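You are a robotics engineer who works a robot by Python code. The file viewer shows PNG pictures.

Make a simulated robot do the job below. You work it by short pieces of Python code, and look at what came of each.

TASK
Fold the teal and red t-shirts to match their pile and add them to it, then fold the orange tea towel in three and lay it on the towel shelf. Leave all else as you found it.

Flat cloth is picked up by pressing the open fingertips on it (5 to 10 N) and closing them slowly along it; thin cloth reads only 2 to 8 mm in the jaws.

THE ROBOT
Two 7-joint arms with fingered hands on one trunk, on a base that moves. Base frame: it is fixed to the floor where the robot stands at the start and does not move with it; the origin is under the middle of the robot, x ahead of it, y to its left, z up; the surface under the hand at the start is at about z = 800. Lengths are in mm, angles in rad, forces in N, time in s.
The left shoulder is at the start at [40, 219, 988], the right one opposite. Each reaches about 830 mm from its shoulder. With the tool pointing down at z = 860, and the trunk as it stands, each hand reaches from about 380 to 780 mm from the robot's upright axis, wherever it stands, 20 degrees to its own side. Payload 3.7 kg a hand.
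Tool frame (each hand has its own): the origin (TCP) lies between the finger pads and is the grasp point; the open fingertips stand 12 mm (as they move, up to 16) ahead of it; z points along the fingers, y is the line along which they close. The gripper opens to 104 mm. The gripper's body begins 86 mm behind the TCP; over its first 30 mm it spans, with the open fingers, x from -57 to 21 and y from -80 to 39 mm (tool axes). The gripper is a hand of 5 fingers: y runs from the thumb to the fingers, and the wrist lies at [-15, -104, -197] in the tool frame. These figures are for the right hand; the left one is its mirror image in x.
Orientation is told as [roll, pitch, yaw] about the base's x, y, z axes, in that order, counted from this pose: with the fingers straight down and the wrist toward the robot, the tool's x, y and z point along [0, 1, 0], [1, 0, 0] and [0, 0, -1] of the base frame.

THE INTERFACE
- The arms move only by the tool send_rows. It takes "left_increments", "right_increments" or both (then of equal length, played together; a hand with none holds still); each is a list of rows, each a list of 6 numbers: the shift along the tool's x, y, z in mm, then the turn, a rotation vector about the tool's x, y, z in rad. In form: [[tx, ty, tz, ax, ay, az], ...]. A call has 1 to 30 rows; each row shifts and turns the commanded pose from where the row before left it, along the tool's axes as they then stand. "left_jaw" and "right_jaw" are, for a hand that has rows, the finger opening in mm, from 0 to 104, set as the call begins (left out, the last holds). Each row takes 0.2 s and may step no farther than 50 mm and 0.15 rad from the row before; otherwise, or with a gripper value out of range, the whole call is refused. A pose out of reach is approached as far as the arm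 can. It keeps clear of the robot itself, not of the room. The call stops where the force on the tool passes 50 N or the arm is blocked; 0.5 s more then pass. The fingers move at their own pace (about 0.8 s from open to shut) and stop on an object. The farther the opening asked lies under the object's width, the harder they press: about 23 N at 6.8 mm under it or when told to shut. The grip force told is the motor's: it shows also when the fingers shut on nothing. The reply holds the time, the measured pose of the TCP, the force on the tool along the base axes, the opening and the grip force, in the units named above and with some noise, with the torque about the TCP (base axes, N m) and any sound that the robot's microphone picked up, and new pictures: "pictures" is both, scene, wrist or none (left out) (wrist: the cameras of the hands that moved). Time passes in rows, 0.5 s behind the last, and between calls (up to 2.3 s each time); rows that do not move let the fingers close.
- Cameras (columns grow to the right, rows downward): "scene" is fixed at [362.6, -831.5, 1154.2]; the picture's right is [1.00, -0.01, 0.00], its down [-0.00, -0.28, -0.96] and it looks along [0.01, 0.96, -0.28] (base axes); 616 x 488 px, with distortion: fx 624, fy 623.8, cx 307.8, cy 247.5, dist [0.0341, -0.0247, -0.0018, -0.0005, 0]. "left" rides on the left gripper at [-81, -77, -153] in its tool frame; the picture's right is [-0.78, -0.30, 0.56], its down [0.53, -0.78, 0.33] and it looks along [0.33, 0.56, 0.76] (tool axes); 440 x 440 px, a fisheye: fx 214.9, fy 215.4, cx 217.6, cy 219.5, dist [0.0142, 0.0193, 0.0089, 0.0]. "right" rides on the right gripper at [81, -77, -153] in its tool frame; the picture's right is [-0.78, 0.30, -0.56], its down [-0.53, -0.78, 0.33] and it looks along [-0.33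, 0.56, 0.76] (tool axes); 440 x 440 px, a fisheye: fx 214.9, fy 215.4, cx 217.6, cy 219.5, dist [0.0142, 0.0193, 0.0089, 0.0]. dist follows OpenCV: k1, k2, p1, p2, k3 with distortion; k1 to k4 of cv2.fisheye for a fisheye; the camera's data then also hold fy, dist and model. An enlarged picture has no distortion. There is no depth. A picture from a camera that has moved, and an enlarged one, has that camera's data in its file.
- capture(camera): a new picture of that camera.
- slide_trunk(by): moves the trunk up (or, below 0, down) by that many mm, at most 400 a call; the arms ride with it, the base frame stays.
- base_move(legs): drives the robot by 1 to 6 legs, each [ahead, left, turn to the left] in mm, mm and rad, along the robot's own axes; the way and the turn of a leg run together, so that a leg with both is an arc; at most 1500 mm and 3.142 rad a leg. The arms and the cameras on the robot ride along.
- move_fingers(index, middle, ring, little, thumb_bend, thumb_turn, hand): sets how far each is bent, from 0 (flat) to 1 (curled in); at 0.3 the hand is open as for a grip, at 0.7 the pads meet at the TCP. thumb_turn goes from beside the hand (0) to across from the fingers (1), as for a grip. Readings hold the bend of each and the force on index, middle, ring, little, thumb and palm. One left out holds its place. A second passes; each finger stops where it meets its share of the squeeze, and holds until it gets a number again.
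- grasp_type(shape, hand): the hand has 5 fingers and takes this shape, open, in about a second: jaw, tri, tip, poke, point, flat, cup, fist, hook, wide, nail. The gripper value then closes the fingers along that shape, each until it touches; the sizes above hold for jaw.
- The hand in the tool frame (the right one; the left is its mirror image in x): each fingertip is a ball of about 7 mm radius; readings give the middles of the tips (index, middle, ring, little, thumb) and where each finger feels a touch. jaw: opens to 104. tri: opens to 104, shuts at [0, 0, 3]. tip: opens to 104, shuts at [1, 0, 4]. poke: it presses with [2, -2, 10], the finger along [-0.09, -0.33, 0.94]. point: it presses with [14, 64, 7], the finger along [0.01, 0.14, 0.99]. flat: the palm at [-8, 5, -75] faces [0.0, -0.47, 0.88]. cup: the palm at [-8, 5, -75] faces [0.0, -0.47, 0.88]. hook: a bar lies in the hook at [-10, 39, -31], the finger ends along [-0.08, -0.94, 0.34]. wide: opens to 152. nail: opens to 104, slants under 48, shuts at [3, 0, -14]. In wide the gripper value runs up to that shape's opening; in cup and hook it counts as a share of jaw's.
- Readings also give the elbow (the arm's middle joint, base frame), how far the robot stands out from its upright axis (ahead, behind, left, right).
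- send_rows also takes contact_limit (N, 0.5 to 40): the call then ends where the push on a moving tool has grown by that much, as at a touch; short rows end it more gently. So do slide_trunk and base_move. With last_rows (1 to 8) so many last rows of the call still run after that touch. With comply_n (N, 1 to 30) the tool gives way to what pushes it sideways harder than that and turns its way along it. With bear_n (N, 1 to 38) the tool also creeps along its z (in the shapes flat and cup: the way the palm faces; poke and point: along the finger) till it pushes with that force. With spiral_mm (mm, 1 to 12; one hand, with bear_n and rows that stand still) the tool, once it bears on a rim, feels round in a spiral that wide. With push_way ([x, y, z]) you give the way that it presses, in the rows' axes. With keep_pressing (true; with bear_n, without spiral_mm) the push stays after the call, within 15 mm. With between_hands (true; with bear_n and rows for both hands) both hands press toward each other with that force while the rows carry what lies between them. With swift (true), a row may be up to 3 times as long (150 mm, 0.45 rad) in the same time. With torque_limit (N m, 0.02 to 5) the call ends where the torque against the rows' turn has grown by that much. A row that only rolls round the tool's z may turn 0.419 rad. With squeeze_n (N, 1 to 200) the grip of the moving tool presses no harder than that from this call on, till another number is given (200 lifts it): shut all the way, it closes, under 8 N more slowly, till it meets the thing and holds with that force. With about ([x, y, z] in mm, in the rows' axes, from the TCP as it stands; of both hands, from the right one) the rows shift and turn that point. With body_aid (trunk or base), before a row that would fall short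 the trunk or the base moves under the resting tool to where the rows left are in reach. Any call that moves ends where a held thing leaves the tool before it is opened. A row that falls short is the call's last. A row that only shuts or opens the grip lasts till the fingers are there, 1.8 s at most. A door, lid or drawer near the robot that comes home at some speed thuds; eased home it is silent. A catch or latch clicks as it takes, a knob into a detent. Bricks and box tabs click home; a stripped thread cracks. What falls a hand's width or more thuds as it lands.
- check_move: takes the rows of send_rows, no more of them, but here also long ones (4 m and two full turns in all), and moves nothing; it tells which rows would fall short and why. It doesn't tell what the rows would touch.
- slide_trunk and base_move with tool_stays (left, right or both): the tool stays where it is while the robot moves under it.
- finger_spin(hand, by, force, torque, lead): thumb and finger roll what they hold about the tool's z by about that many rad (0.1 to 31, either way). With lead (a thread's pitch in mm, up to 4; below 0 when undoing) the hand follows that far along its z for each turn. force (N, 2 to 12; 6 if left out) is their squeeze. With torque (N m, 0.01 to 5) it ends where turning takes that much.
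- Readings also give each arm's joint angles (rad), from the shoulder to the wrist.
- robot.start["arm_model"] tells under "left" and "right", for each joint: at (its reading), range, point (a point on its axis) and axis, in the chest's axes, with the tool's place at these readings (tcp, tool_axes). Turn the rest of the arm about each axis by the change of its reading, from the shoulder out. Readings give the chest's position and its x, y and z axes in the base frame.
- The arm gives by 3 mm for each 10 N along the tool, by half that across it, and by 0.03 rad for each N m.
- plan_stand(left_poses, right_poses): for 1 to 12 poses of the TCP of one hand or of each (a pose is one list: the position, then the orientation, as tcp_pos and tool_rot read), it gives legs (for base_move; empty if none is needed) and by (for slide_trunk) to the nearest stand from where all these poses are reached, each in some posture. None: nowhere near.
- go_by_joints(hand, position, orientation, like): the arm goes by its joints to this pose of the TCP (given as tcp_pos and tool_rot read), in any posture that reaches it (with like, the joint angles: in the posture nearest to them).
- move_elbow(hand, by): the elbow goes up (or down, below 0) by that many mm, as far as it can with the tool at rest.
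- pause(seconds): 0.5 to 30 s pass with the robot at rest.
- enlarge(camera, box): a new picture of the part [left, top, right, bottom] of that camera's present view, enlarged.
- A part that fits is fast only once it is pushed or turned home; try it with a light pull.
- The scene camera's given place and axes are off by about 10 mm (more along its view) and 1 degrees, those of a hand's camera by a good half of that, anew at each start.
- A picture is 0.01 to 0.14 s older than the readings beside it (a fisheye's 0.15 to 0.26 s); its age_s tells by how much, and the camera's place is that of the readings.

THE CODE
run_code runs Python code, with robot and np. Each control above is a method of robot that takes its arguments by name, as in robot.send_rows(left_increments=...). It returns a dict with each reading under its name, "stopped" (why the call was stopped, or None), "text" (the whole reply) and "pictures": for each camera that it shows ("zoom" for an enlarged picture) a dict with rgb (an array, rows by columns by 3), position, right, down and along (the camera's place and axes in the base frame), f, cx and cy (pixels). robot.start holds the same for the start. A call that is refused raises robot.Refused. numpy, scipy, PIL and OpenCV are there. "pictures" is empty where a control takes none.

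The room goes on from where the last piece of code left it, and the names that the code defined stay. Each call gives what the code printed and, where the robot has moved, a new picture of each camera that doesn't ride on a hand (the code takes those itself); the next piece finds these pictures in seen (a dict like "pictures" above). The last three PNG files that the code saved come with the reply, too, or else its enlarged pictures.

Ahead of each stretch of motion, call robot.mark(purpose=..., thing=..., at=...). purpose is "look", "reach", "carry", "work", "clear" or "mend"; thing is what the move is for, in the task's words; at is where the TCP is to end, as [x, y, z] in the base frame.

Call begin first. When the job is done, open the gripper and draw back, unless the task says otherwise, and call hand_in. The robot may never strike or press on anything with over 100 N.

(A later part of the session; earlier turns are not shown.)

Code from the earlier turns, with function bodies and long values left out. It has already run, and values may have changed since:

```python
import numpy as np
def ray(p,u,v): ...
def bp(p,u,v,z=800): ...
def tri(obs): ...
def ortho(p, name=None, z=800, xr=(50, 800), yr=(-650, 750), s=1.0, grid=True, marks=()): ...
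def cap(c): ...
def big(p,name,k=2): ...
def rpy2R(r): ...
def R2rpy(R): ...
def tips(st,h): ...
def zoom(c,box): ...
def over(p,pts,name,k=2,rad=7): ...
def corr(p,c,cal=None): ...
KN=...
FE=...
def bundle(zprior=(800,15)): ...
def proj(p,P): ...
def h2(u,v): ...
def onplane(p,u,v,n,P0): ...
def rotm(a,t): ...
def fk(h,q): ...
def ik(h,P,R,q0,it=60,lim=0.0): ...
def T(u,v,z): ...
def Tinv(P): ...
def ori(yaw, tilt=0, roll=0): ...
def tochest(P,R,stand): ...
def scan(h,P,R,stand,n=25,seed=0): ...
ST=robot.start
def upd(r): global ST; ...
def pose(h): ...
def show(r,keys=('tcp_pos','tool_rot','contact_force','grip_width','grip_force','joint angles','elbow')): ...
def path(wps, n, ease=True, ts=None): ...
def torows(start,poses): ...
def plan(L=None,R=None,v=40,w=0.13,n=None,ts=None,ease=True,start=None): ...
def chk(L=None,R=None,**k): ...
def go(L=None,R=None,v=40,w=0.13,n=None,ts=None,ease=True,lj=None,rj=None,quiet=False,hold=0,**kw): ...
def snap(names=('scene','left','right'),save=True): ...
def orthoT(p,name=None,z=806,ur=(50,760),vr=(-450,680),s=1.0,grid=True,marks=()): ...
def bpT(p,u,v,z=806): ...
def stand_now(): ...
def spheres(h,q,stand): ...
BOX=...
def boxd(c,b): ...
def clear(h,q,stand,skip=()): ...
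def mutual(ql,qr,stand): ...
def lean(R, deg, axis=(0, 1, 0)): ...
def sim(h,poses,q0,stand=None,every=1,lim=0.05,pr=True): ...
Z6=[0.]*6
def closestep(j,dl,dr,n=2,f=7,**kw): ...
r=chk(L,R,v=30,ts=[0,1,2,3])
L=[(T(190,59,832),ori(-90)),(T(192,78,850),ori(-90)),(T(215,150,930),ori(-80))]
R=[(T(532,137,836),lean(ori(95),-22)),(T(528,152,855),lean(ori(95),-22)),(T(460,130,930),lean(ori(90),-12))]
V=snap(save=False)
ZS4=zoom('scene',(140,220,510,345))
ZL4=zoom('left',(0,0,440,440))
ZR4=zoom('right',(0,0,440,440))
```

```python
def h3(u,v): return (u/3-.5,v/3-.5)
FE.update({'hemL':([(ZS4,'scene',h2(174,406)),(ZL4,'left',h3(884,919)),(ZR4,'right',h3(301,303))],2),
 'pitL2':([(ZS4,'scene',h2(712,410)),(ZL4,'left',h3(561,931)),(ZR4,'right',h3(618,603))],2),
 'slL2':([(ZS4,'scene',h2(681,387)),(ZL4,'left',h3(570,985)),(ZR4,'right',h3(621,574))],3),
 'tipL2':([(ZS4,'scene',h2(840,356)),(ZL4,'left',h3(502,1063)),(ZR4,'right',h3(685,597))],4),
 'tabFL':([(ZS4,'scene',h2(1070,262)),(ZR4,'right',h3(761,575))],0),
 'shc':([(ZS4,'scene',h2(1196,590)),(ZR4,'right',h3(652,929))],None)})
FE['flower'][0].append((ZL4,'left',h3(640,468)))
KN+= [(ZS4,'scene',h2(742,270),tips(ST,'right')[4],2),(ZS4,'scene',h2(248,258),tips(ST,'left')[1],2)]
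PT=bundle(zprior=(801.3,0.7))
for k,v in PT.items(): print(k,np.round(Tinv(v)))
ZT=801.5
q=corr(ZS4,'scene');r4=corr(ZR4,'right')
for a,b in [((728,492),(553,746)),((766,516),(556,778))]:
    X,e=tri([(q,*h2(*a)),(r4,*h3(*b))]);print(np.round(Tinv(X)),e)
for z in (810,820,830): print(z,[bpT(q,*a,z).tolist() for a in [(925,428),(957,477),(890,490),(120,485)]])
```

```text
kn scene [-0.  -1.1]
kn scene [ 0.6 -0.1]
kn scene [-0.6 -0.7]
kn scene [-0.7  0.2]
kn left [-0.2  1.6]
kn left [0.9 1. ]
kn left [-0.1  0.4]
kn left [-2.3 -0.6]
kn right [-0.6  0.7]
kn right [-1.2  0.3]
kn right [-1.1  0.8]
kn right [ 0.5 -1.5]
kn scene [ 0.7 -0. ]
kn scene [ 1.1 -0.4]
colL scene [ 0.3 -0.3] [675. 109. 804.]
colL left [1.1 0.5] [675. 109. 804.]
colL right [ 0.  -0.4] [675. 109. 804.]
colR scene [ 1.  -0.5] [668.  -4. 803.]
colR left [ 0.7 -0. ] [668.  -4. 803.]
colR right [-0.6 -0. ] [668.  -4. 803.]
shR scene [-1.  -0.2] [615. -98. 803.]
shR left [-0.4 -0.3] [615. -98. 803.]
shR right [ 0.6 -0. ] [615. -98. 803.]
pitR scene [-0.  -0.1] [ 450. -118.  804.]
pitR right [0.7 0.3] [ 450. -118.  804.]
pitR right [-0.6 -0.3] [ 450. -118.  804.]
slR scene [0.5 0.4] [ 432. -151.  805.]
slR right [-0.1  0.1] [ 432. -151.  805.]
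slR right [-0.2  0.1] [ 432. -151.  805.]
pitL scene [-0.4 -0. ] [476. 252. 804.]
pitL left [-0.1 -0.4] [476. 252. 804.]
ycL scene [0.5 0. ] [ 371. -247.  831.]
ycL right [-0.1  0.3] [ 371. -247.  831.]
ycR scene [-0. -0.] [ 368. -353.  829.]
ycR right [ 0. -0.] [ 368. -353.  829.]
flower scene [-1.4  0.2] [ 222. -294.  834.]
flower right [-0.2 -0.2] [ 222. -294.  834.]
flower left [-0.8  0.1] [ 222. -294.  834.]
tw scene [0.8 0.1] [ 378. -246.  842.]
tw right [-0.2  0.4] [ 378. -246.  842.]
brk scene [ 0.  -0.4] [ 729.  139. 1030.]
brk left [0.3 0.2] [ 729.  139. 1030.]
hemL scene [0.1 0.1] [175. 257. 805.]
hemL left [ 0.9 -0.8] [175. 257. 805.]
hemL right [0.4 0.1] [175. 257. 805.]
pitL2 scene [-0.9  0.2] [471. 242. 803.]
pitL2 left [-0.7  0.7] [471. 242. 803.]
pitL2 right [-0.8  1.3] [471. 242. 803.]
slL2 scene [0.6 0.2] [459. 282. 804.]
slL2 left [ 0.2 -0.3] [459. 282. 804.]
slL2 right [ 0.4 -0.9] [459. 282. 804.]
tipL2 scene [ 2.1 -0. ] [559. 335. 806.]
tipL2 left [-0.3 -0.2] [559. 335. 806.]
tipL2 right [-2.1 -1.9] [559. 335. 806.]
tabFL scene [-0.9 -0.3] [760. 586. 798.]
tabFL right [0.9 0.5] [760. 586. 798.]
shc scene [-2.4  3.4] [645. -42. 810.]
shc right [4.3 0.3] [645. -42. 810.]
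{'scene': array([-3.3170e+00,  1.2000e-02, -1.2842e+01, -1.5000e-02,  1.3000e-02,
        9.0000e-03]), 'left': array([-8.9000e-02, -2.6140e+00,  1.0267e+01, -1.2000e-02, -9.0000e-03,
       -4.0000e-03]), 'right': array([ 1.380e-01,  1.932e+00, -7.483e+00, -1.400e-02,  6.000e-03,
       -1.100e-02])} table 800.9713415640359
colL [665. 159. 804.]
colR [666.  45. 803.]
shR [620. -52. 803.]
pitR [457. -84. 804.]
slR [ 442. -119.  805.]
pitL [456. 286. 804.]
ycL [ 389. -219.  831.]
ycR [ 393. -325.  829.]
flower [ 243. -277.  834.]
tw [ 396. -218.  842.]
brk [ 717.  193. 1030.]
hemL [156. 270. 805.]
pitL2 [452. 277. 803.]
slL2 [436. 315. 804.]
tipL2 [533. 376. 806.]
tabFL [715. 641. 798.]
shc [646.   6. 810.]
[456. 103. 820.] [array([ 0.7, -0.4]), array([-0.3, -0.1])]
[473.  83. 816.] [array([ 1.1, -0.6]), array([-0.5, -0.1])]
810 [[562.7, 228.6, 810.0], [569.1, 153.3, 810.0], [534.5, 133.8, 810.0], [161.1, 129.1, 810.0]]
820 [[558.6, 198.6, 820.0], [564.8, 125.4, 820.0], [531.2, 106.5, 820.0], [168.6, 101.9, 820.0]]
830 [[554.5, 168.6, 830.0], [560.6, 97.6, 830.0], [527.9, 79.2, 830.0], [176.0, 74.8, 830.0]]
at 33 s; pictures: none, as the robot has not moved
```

```python
BOX['table']=([110,-420,760],[720,1500,801])
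def trial(L=None,R=None,every=100,skip=(),**k):
    rows,PP=plan(L,R,**k); n=len(list(rows.values())[0]); sd=stand_now(); Q={}
    for h in ('left','right'):
        Q[h]=sim(h,PP[h],ST[h+'_joint angles'],every=every,lim=0.02,pr=False) if h in PP else [np.array(ST[h+'_joint angles'])]*n
    c={h:min((clear(h,q,sd,skip),i) for i,q in enumerate(Q[h])) for h in PP}
    m=min((mutual(a,b,sd),i) for i,(a,b) in enumerate(zip(Q['left'],Q['right'])))
    print('clear',c,'mutual',m,'end q',{h:np.round(Q[h][-1],2).tolist() for h in PP})
    r=chk(L,R,**k)
    return 'short' not in r['text'] and 'every row' in r['text'], min(v[0][0] for v in c.values()), m[0][0]
L=[(T(300,240,925),ori(-70)),(T(470,190,890),lean(ori(-60),-10)),(T(533,85,860),ori(-59)),(T(537,78,824),ori(-59))]
R=[(T(400,-20,935),ori(85)),(T(250,-70,935),ori(80)),(T(180,-20,920),ori(85)),(T(175,30,900),ori(90))]
TS=[0,1,2.1,3,3.6]
print(trial(L,R,ts=TS))
```

```text
clear {'left': ((20, 'wrist', 'shelf'), 12), 'right': ((65, 'flange', 'shelf'), 0)} mutual ((88, 'knuckle', 'cam'), 0) end q {'left': [1.27, 0.07, -1.21, 0.7, 1.44, -0.99, -0.55], 'right': [0.95, 0.82, -0.98, 2.4, 1.46, -1.3, -0.15]}
20 rows; every row is in reach
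left fingertips at the last pose, as now bent (base frame): [[546.0, 11.0, 819.0], [561.0, 19.0, 819.0], [576.0, 25.0, 823.0], [590.0, 32.0, 835.0], [528.0, 60.0, 820.0]]
right fingertips at the last pose, as now bent (base frame): [[172.0, 44.0, 896.0], [189.0, 42.0, 896.0], [205.0, 40.0, 899.0], [221.0, 42.0, 912.0], [174.0, -8.0, 897.0]]
(True, 20, 88)
at 33 s; pictures: scene
```

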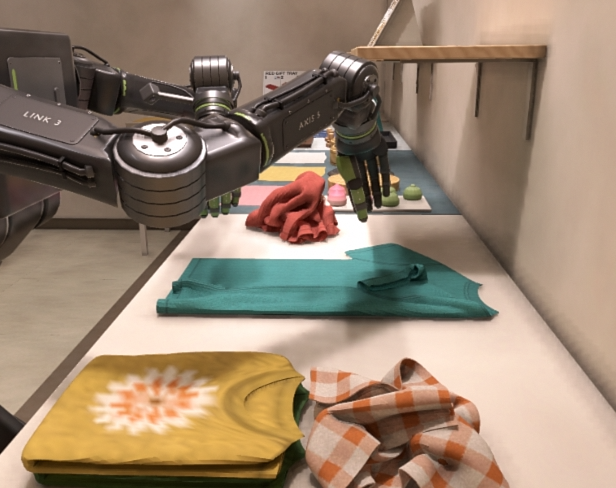

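```python
_sp=spheres
def spheres(h,q,stand):
    S,p=_sp(h,q,stand); return [(c,68 if nm=='wrist' else r,nm) for c,r,nm in S],p
L=[(T(300,225,910),ori(-70)),(T(460,170,872),lean(ori(-60),-12)),(T(530,85,852),lean(ori(-59),-4)),(T(537,80,823),ori(-59))]
R=[(T(380,0,930),ori(88)),(T(240,-20,925),ori(85)),(T(185,30,910),ori(88)),(T(178,70,895),ori(90))]
ok,c,m=trial(L,R,ts=TS); print(ok,c,m)
if ok and c>15 and m>15:
    robot.mark(purpose='reach',thing='teal t-shirt, curled sleeve end',at=L[-1][0].tolist())
    go(L,R,ts=TS,lj=3,rj=30)
    big(zoom('left',(120,130,400,410)),'a.png'); big(zoom('scene',(330,230,490,340)),'c.png')
```

```text
clear {'left': ((26, 'wrist', 'shelf'), 12), 'right': ((58, 'wrist', 'shelf'), 0)} mutual ((86, 'knuckle', 'cam'), 0) end q {'left': [1.27, 0.07, -1.19, 0.71, 1.43, -0.99, -0.55], 'right': [0.98, 0.67, -1.05, 2.35, 1.35, -1.32, -0.05]}
19 rows; every row is in reach
left fingertips at the last pose, as now bent (base frame): [[546.0, 13.0, 817.0], [561.0, 21.0, 817.0], [576.0, 27.0, 821.0], [590.0, 34.0, 833.0], [528.0, 62.0, 818.0]]
right fingertips at the last pose, as now bent (base frame): [[178.0, 83.0, 891.0], [195.0, 81.0, 891.0], [211.0, 80.0, 894.0], [227.0, 82.0, 907.0], [180.0, 31.0, 892.0]]
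True 26 86
t 37.5 stopped: None base [-96.4, 100.6, -0.071] chest [-96.2, 101.0, 1117.3]
  left T [535.0, 80.0, 821.0] tcp_pos=[539.4, 39.7, 820.7] tool_rot=[0.0, 0.0, -1.106] contact_force=[-0.6, 0.2, 0.0] grip_width=1.6 grip_force=0.1 joint angles=[1.258, 0.091, -1.176, 0.742, 1.412, -0.998, -0.539] elbow=[259.6, 304.7, 1028.1]
  right T [177.0, 69.0, 896.0] tcp_pos=[181.3, 56.0, 895.9] tool_rot=[0.002, -0.006, 1.497] contact_force=[0.1, 1.0, 0.3] grip_width=31.0 grip_force=0.2 joint angles=[0.988, 0.661, -1.052, 2.353, 1.356, -1.321, -0.044] elbow=[132.7, -314.5, 983.3]
   left joints allow a turn about the tool's z of: [0.175, -1.745] | right joints allow a turn about the tool's z of: [0.349, -3.491]
at 38 s; pictures: scene, a.png, c.png
```

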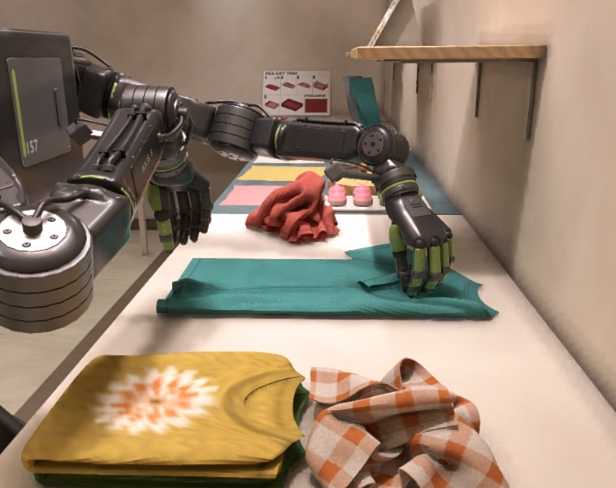

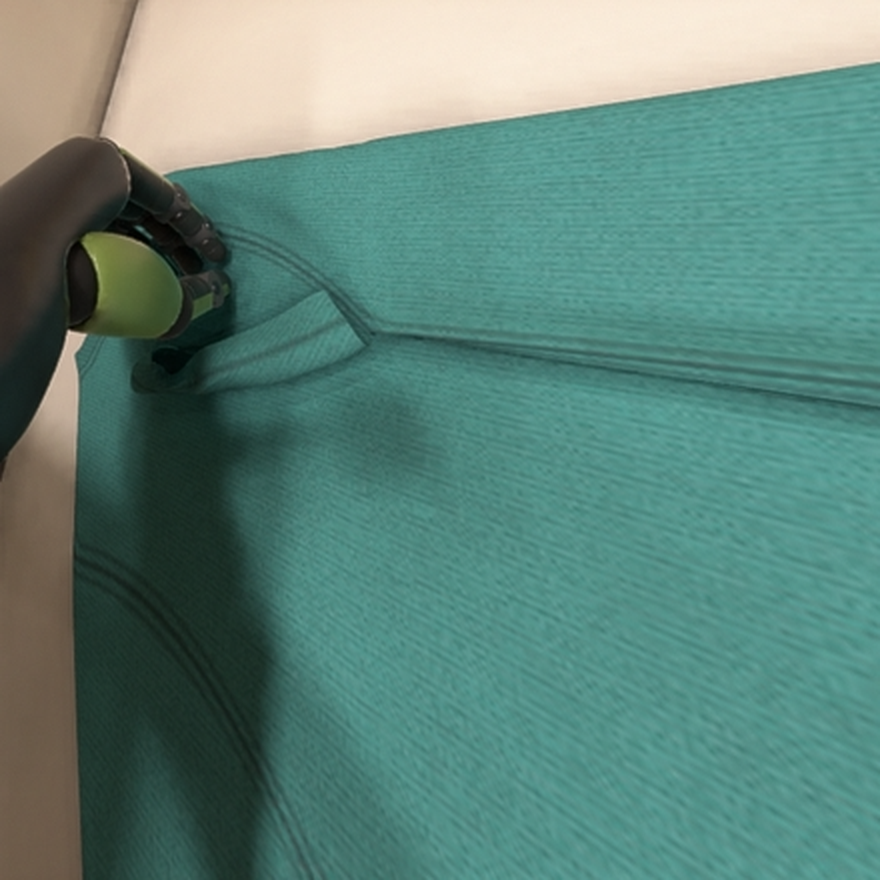

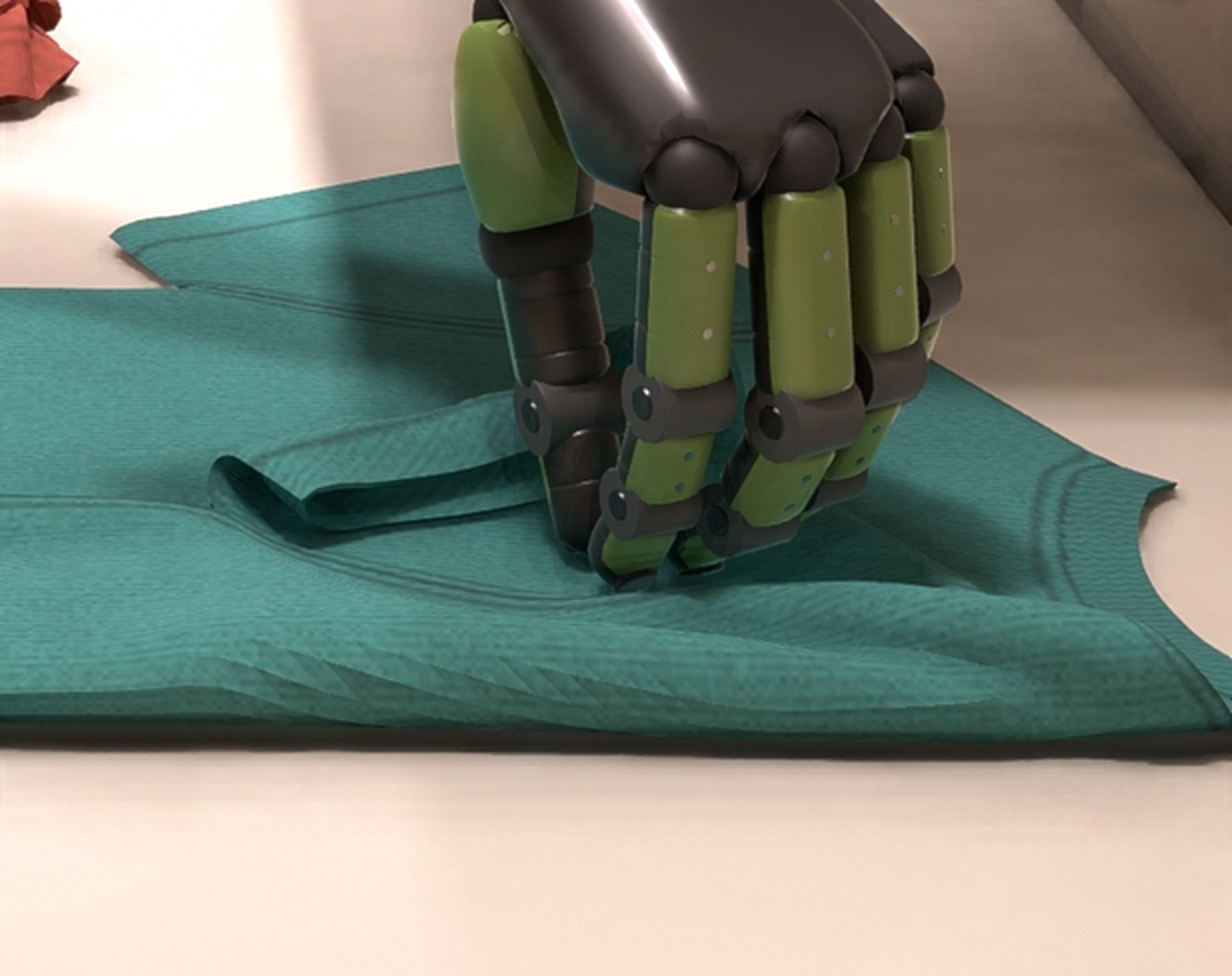

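```python
robot.mark(purpose='work',thing='teal t-shirt: smooth the sleeve',at=T(505,170,823).tolist())
go([(T(518,135,823),ori(-59))],None,v=14)
big(zoom('left',(120,130,400,410)),'a.png'); big(zoom('scene',(330,230,490,340)),'c.png')
```

```text
t 39.5 stopped: None base [-96.4, 100.6, -0.071] chest [-96.2, 101.3, 1117.7]
  left T [518.0, 134.0, 825.0] tcp_pos=[526.9, 95.0, 825.3] tool_rot=[-0.004, -0.001, -1.1] contact_force=[-0.1, 0.2, -0.7] grip_width=1.6 grip_force=0.0 joint angles=[1.223, 0.297, -1.196, 0.997, 1.429, -1.012, -0.475] elbow=[253.0, 371.1, 1020.3]
  right T [177.0, 70.0, 896.0] tcp_pos=[181.3, 56.5, 896.0] tool_rot=[0.002, -0.006, 1.497] contact_force=[0.5, 0.5, -0.1] grip_width=31.0 grip_force=0.1 joint angles=[0.988, 0.661, -1.054, 2.353, 1.354, -1.321, -0.044] elbow=[132.7, -314.5, 983.3]
   left joints allow a turn about the tool's z of: [0.524, -2.269]
at 40 s; pictures: scene, a.png, c.png
```

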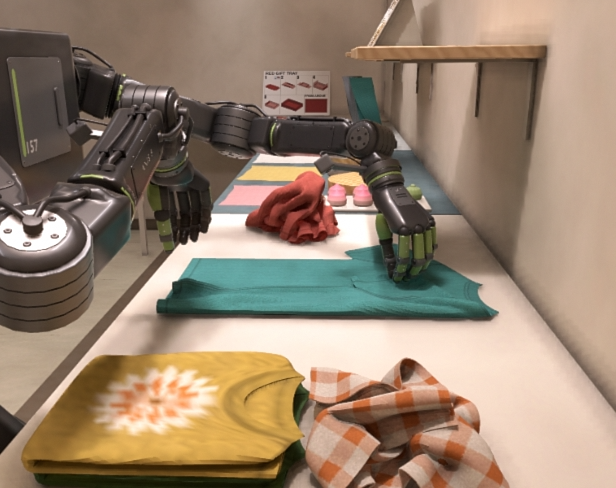

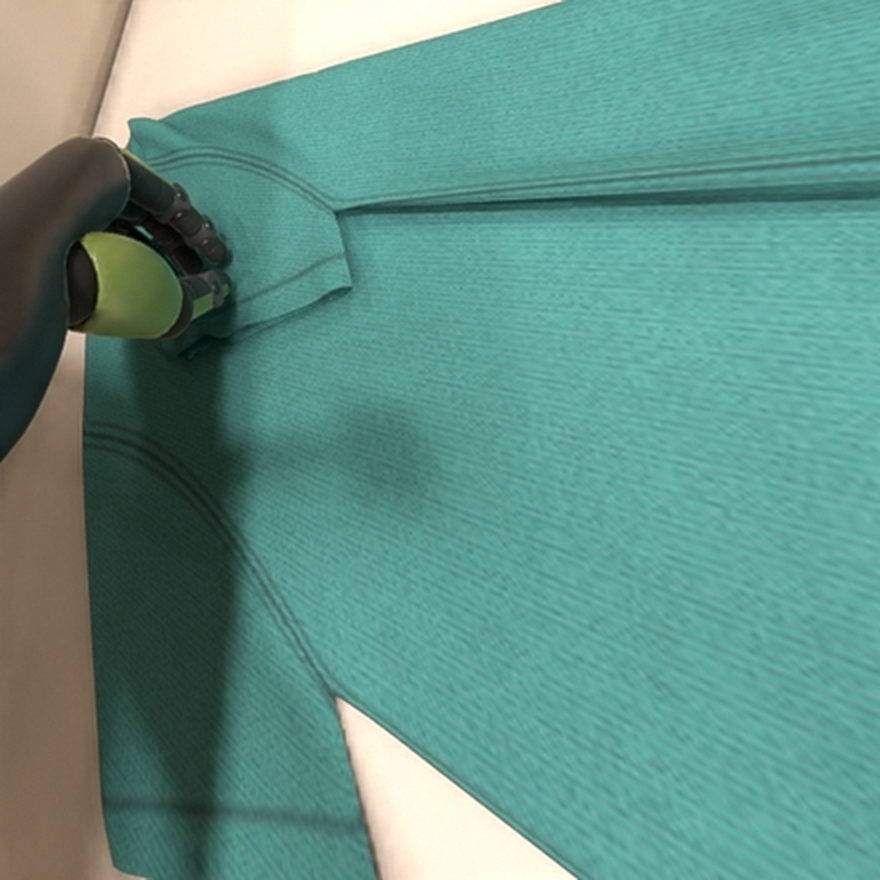

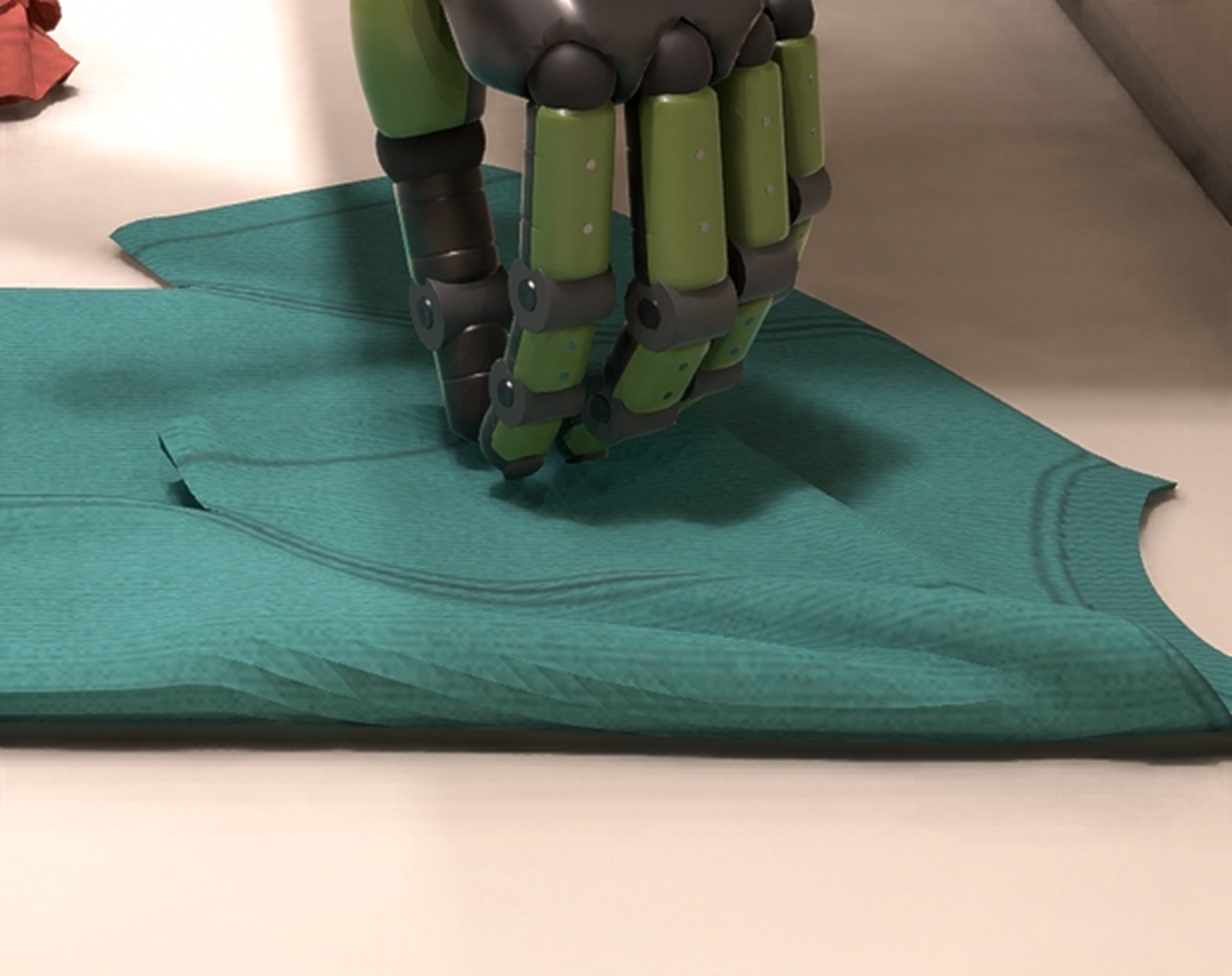

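```python
L=[(T(512,165,824),ori(-59)),(T(512,195,835),ori(-59)),(T(513,240,845),ori(-59))]
R=[(T(172,52,850),ori(90)),(T(170,54,824),ori(90)),(T(168,118,824),ori(90))]
ok,c,m=trial(L,R,v=20,ts=[0,1,2,3.6]); print(ok,c,m)
if ok and c>15 and m>15:
    robot.mark(purpose='work',thing='teal t-shirt: smooth the hem corner',at=R[-1][0].tolist())
    go(L,R,v=20,ts=[0,1,2,3.6],rj=3,lj=30,quiet=True)
    L=[(T(513,310,842),ori(-59)),(T(513.4,347,832),ori(-59))]; R=[(T(175,190,845),ori(90)),(T(179,258,832),ori(90))]
    ok,c,m=trial(L,R,v=30,ts=[0,1,2]); print(ok,c,m)
    if ok and c>10 and m>15:
        robot.mark(purpose='reach',thing='teal t-shirt, left sleeve and hem corner',at=L[-1][0].tolist())
        go(L,R,v=30,ts=[0,1,2],rj=30)
def handview(h,name,z=803,half=110,s=4):
    P=Tinv(pose(h)[0]); p=corr(zoom(h,(110,130,330,350)),h)
    return orthoT(p,name,z=z,ur=(P[0]-half,P[0]+half),vr=(P[1]-half,P[1]+half),s=s,marks=[Tinv(t) for t in tips(ST,h)[[0,1,2,4]]])
handview('left','a.png');handview('right','b.png');big(zoom('scene',(120,200,520,400)),'c.png')
```

```text
clear {'left': ((29, 'elbow', 'red'), 2), 'right': ((29, 'elbow', 'pile'), 11)} mutual ((163, 'cam', 'knuckle'), 0) end q {'left': [1.22, 0.52, -1.13, 1.08, 1.54, -1.1, -0.62], 'right': [0.84, 0.52, -1.21, 2.25, 1.07, -1.26, -0.04]}
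12 rows; every row is in reach
left fingertips at the last pose, as now bent (base frame): [[527.0, 191.0, 839.0], [543.0, 198.0, 839.0], [557.0, 205.0, 843.0], [573.0, 211.0, 855.0], [525.0, 209.0, 840.0]]
right fingertips at the last pose, as now bent (base frame): [[173.0, 128.0, 819.0], [190.0, 127.0, 819.0], [206.0, 126.0, 823.0], [222.0, 127.0, 835.0], [176.0, 84.0, 820.0]]
True 29 163
clear {'left': ((36, 'cam', 'red'), 7), 'right': ((32, 'elbow', 'pile'), 0)} mutual ((130, 'upper', 'knuckle'), 7) end q {'left': [1.19, 0.64, -1.07, 0.94, 1.66, -1.17, -0.91], 'right': [0.94, 0.06, -1.3, 1.89, 0.97, -1.29, 0.06]}
8 rows; every row is in reach
left fingertips at the last pose, as now bent (base frame): [[542.0, 287.0, 829.0], [557.0, 295.0, 829.0], [573.0, 302.0, 833.0], [587.0, 307.0, 845.0], [527.0, 330.0, 830.0]]
right fingertips at the last pose, as now bent (base frame): [[193.0, 253.0, 827.0], [210.0, 252.0, 827.0], [226.0, 251.0, 831.0], [241.0, 251.0, 843.0], [198.0, 234.0, 828.0]]
True 32 130
t 45.2 stopped: None base [-96.4, 100.6, -0.071] chest [-94.9, 104.4, 1116.4]
  left T [514.0, 349.0, 835.0] tcp_pos=[538.8, 309.8, 834.8] tool_rot=[0.0, 0.003, -1.105] contact_force=[0.4, -0.6, -1.3] grip_width=31.3 grip_force=0.0 joint angles=[1.182, 0.648, -1.04, 0.967, 1.639, -1.187, -0.892] elbow=[220.4, 478.6, 1029.5]
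  right T [180.0, 259.0, 831.0] tcp_pos=[198.5, 245.1, 830.9] tool_rot=[0.0, 0.005, 1.495] contact_force=[0.6, -0.8, 1.1] grip_width=28.2 grip_force=0.1 joint angles=[0.946, 0.066, -1.304, 1.897, 0.965, -1.293, 0.07] elbow=[184.7, -138.6, 935.9]
   left joints allow a turn about the tool's z of: [0.349, -2.793] | right joints allow a turn about the tool's z of: [1.92, -1.92]
at 45 s; pictures: scene, a.png, b.png, c.png
```

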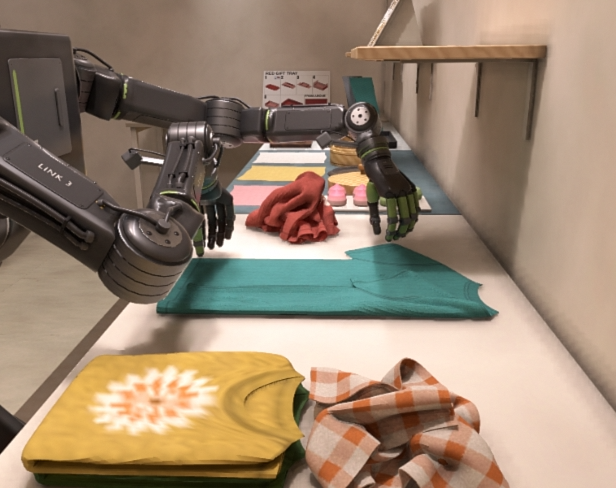

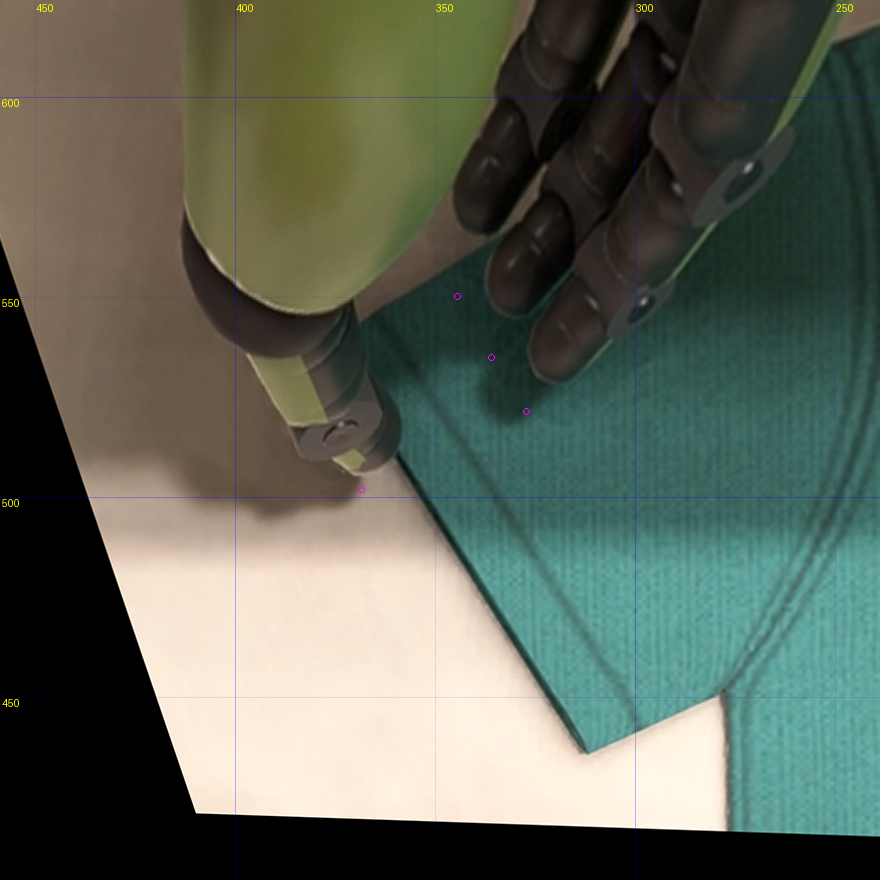

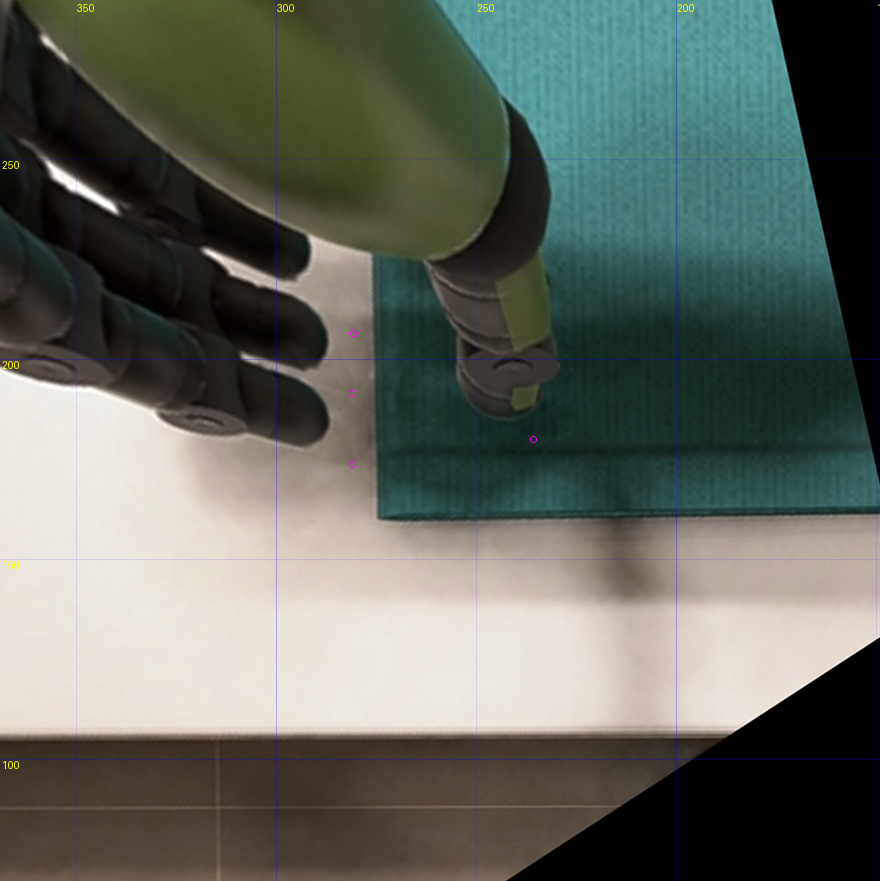

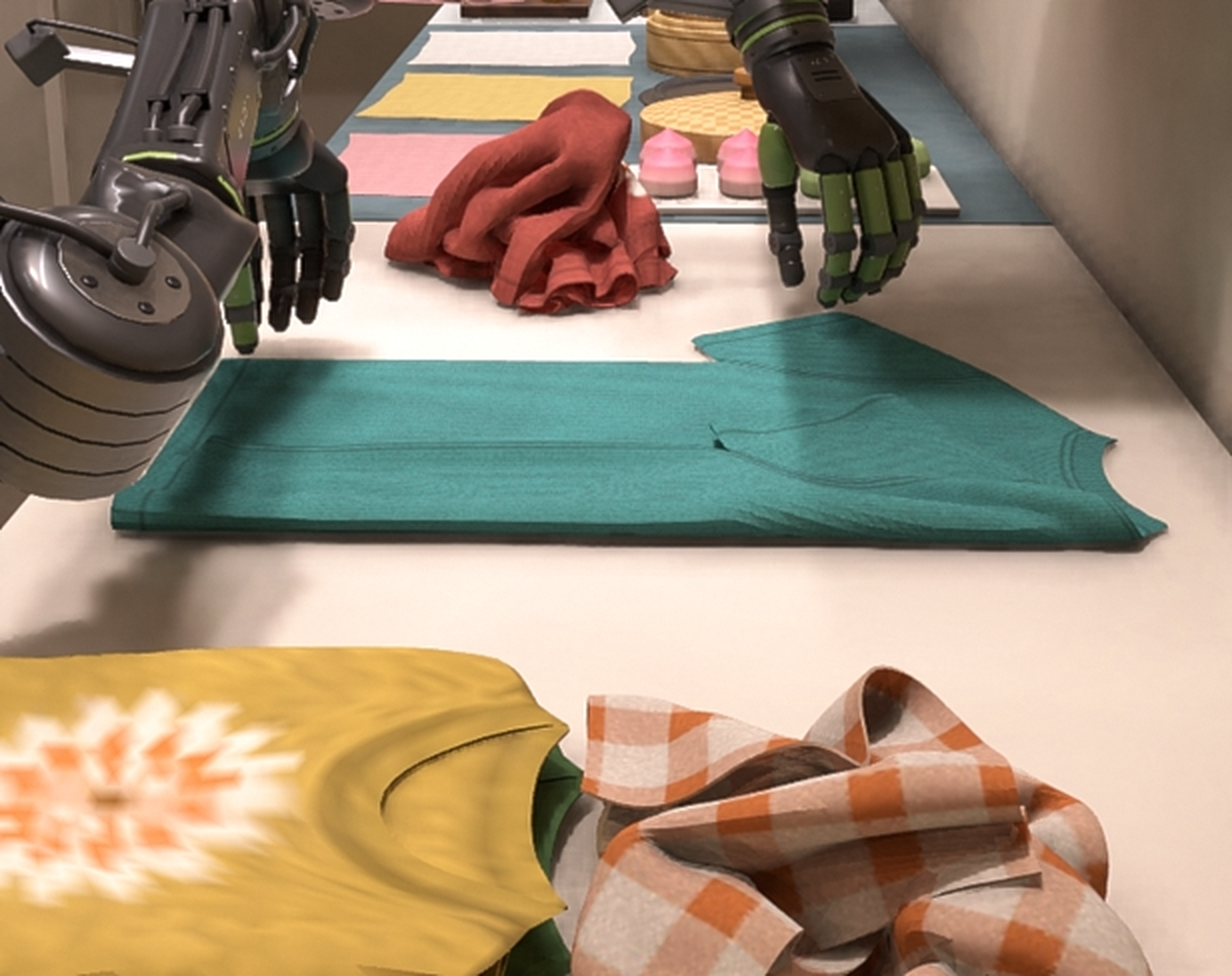

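```python
def press(hands,f=7,n=5):
    return upd(robot.send_rows(**{h+'_increments':[Z6]*n for h in hands},bear_n=f))
def pinch(dl,dr,j0=30,f=7,step=11):
    # dl,dr: +1 the fingers stay put, -1 the thumb stays put, 0 both move, None hand not used
    k=int(np.ceil(j0/step)); js=np.linspace(j0,0,k+1)[1:]; d=(j0-3)/2/k
    for j in js:
        r=closestep(float(j),None if dl is None else dl*d,None if dr is None else dr*d,n=3 if j==0 else 2,f=f)
    show(r,('contact_force','grip_width','grip_force')); return r
go([(T(514.5,344.5,818),ori(-59))],[(T(182,259,819),ori(90))],v=10,quiet=True)
robot.mark(purpose='work',thing='teal t-shirt: pinch the left side',at=T(522,333,813).tolist())
r=press(('left','right')); show(r,('contact_force',))
pinch(+1,-1)
big(zoom('left',(170,190,290,310)),'a.png');big(zoom('right',(150,190,270,310)),'b.png')
L=[(T(523,322,848),lean(ori(-61),-5)),(T(524,262,895),lean(ori(-68),-25)),(T(525,190,918),lean(ori(-78),-32)),(T(525,112,886),lean(ori(-85),-26)),(T(525,78,838),lean(ori(-88),-24))]
R=[(T(182,242,830),ori(90)),(T(182,218,852),ori(90)),(T(182,188,860),ori(90)),(T(182,160,848),ori(90)),(T(182,149,833),ori(90))]
print(trial(L,R,v=30,ts=[0,.7,1.7,2.7,3.7,4.5]))
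```

```text
t 47.6 stopped: None base [-96.4, 100.6, -0.071] chest [-97.7, 102.4, 1117.2]
  left T [515.0, 344.0, 812.0] contact_force=[-1.3, -0.5, 9.9]
  right T [182.0, 257.0, 814.0] contact_force=[0.0, -0.1, 8.5]
   left joints allow a turn about the tool's z of: [0.349, -2.793] | right joints allow a turn about the tool's z of: [1.396, -1.745]
t 50.7 stopped: None base [-96.4, 100.6, -0.071] chest [-96.7, 104.6, 1116.4]
  left T [521.0, 333.0, 812.0] contact_force=[0.4, -0.5, 3.9] grip_width=2.9 grip_force=23.1
  right T [180.0, 246.0, 813.0] contact_force=[-0.1, 1.3, 9.2] grip_width=3.3 grip_force=22.7
   left joints allow a turn about the tool's z of: [0.349, -2.793] | right joints allow a turn about the tool's z of: [1.396, -1.92]
clear {'left': ((1, 'wrist', 'shelf'), 10), 'right': ((26, 'elbow', 'pile'), 0)} mutual ((108, 'fore', 'knuckle'), 16) end q {'left': [1.2, 0.22, -1.18, 1.06, 1.37, -0.92, -1.01], 'right': [0.9, 0.42, -1.21, 2.16, 1.08, -1.28, -0.03]}
17 rows; every row is in reach
left fingertips at the last pose, as now bent (base frame): [[520.0, 38.0, 827.0], [538.0, 34.0, 835.0], [553.0, 36.0, 844.0], [562.0, 34.0, 861.0], [526.0, 32.0, 836.0]]
right fingertips at the last pose, as now bent (base frame): [[184.0, 142.0, 825.0], [206.0, 139.0, 826.0], [222.0, 135.0, 829.0], [238.0, 135.0, 841.0], [192.0, 133.0, 829.0]]
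(True, 1, 108)
at 52 s; pictures: scene, a.png, b.png
```

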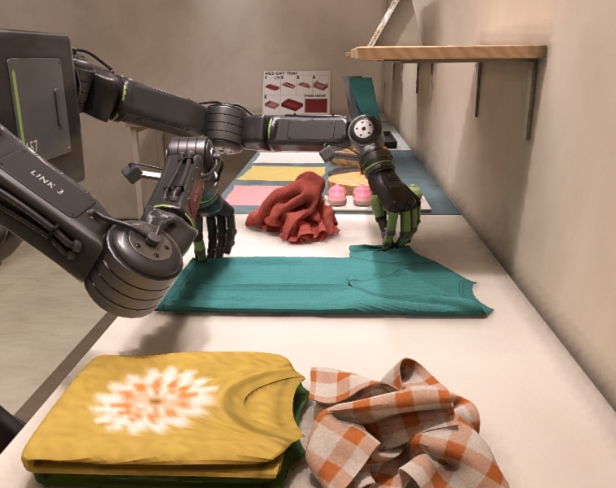

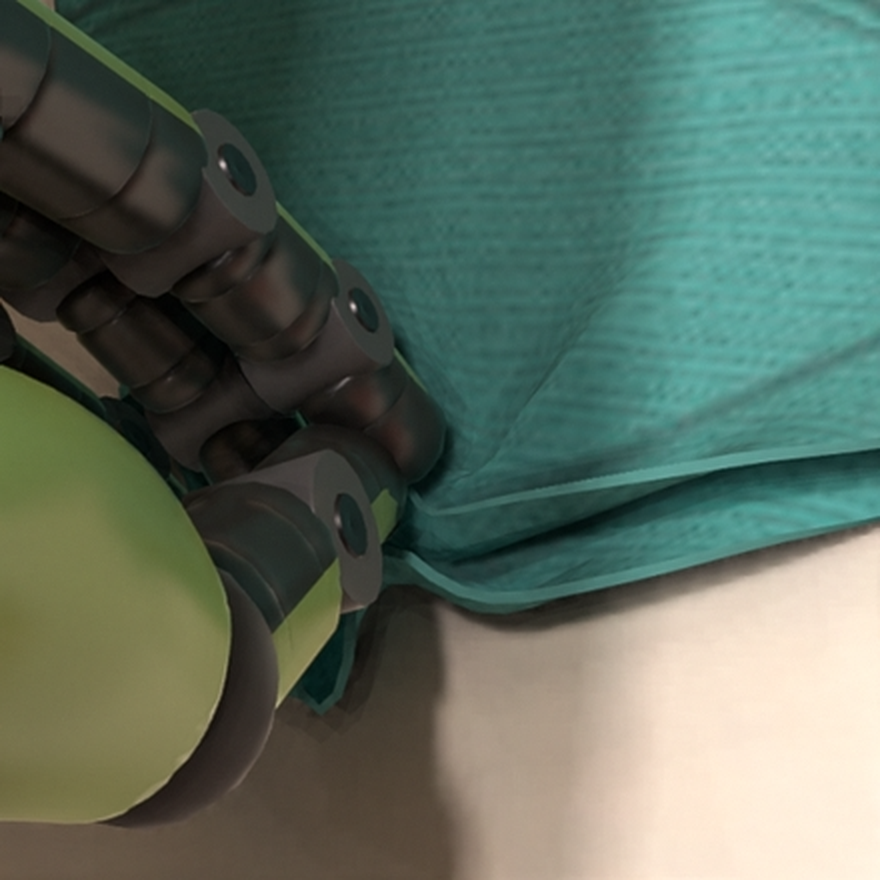

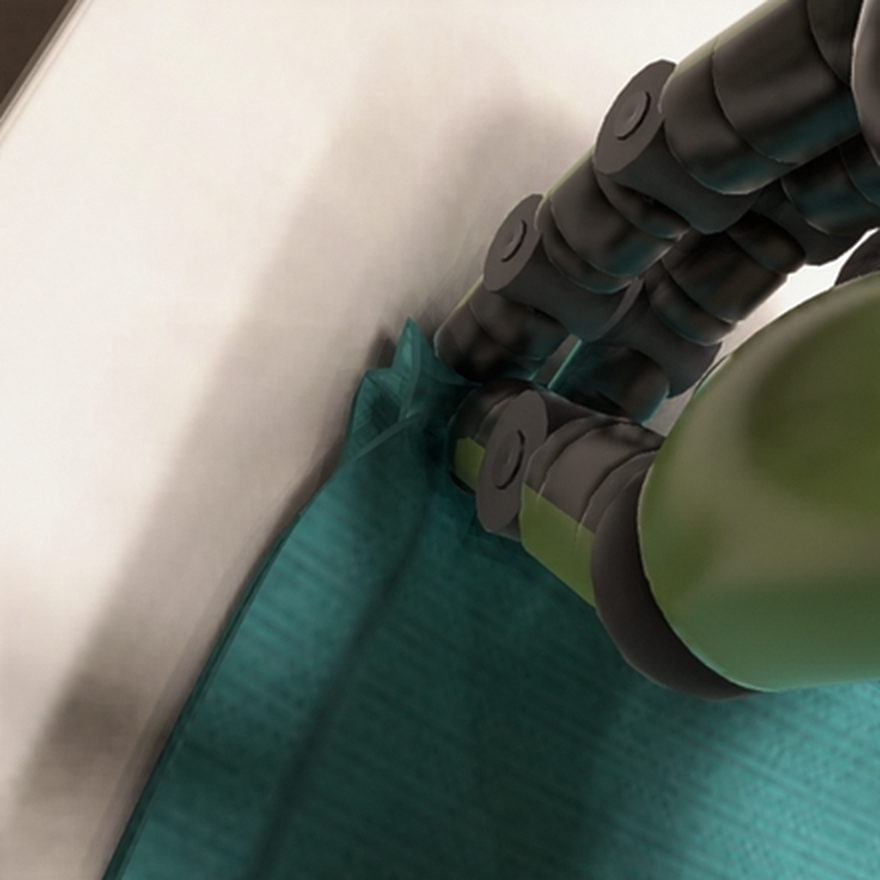

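```python
def sceneT(name,z=805,box=(120,200,520,400),ur=(100,720),vr=(-200,420),s=1.6):
    p=corr(zoom('scene',box),'scene'); orthoT(p,name,z=z,ur=ur,vr=vr,s=s); return p
sceneT('a.png')
L=[(T(519,322,845),lean(ori(-61),-10)),(T(519,265,884),lean(ori(-68),-32)),(T(519,195,902),lean(ori(-76),-40)),(T(519,118,878),lean(ori(-83),-33)),(T(519,84,839),lean(ori(-86),-24))]
R=[(T(180,242,830),ori(90)),(T(180,218,852),ori(90)),(T(180,190,860),ori(90)),(T(180,163,848),ori(90)),(T(180,152,833),ori(90))]
TS=[0,.7,1.7,2.7,3.7,4.5]
ok,c,m=trial(L,R,v=30,ts=TS); print(ok,c,m)
```

```text
clear {'left': ((16, 'elbow', 'red'), 16), 'right': ((26, 'elbow', 'pile'), 0)} mutual ((90, 'cam', 'knuckle'), 9) end q {'left': [1.18, 0.26, -1.18, 1.13, 1.33, -0.91, -0.94], 'right': [0.9, 0.41, -1.22, 2.17, 1.08, -1.28, -0.02]}
17 rows; every row is in reach
left fingertips at the last pose, as now bent (base frame): [[515.0, 44.0, 828.0], [533.0, 41.0, 836.0], [548.0, 44.0, 845.0], [556.0, 42.0, 862.0], [521.0, 39.0, 837.0]]
right fingertips at the last pose, as now bent (base frame): [[182.0, 145.0, 825.0], [204.0, 142.0, 826.0], [220.0, 138.0, 829.0], [236.0, 138.0, 841.0], [190.0, 136.0, 829.0]]
True 16 90
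at 52 s; pictures: scene, a.png
```

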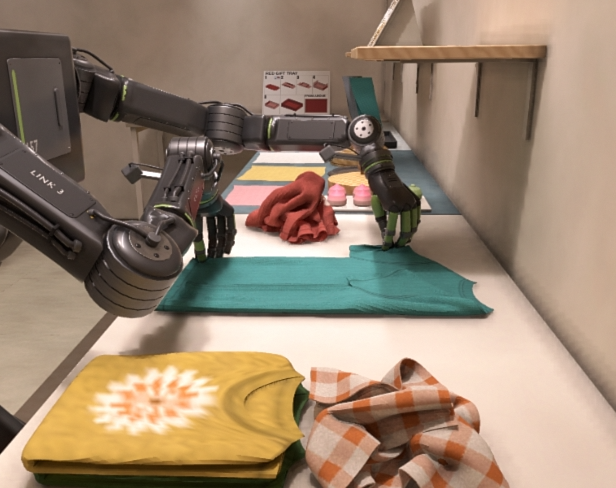

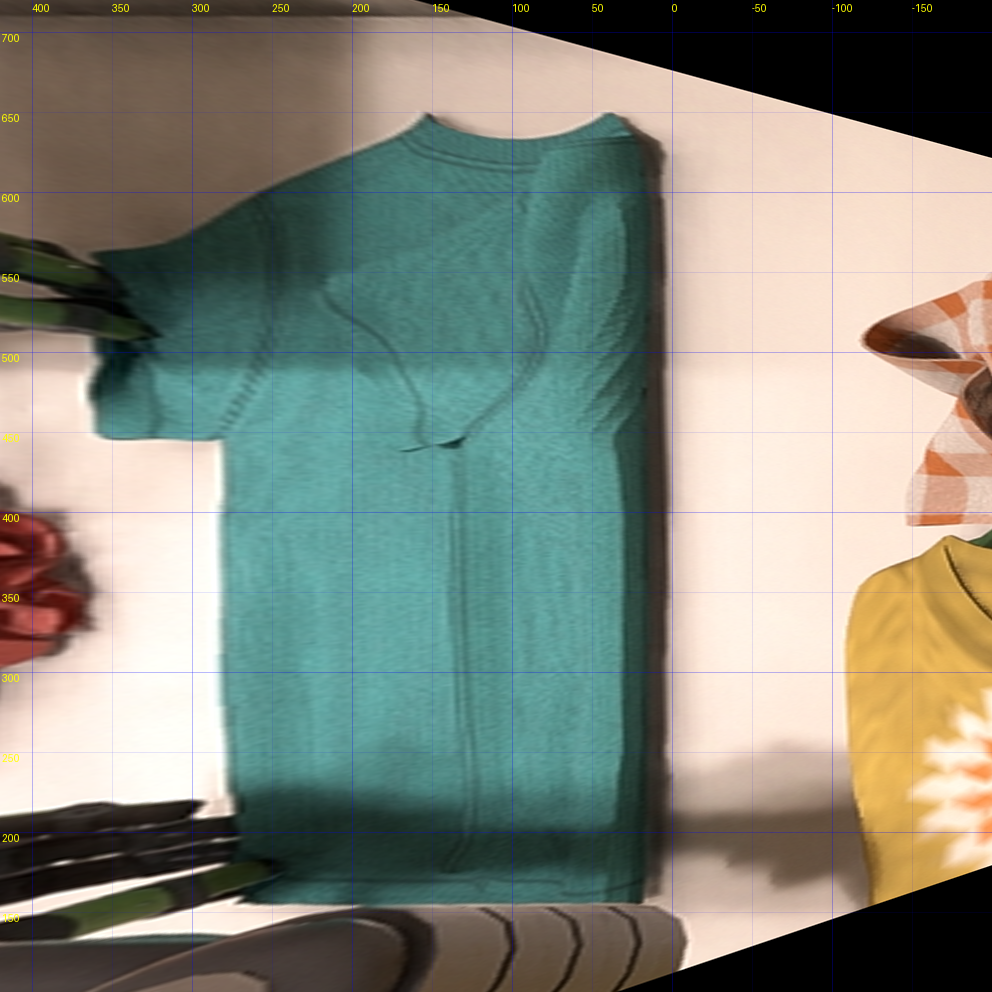

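```python
R=[(T(180,243,830),ori(90)),(T(180,222,852),ori(90)),(T(180,196,860),ori(90)),(T(180,171,848),ori(90)),(T(180,160,833),ori(90))]
robot.mark(purpose='work',thing='teal t-shirt: fold the left side in',at=L[-1][0].tolist())
go(L,R,v=30,ts=TS)
V=snap(save=False); orthoT(V['left'],'a.png',z=805,ur=(100,720),vr=(-200,420),s=1.6); orthoT(V['right'],'b.png',z=805,ur=(100,720),vr=(-200,420),s=1.6); big(zoom('scene',(120,200,520,400)),'c.png')
```

```text
t 52.8 stopped: stopped in row 4 (left hand): the held thing left the tool; the commanded pose is now the measured one base [-96.4, 100.6, -0.071] chest [-95.1, 103.2, 1115.9]
  left T [519.0, 330.0, 823.0] tcp_pos=[542.1, 290.7, 823.1] tool_rot=[0.064, -0.038, -1.127] contact_force=[0.6, -0.8, -0.3] grip_width=0.6 grip_force=22.9 joint angles=[1.131, 0.641, -1.016, 1.033, 1.599, -1.101, -0.894] elbow=[211.7, 476.6, 1013.4]
  right T [183.0, 243.0, 816.0] tcp_pos=[200.7, 228.3, 816.1] tool_rot=[0.003, 0.002, 1.492] contact_force=[-0.1, 0.3, -1.1] grip_width=0.2 grip_force=23.0 joint angles=[0.918, 0.12, -1.311, 1.916, 0.962, -1.262, 0.038] elbow=[180.7, -153.1, 925.3]
   left joints allow a turn about the tool's z of: [0.524, -2.967] | right joints allow a turn about the tool's z of: [1.396, -1.92] | stopped in row 4 (left hand): the held thing left the tool; the commanded pose is now the measured one
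at 53 s; pictures: scene, a.png, b.png, c.png
```

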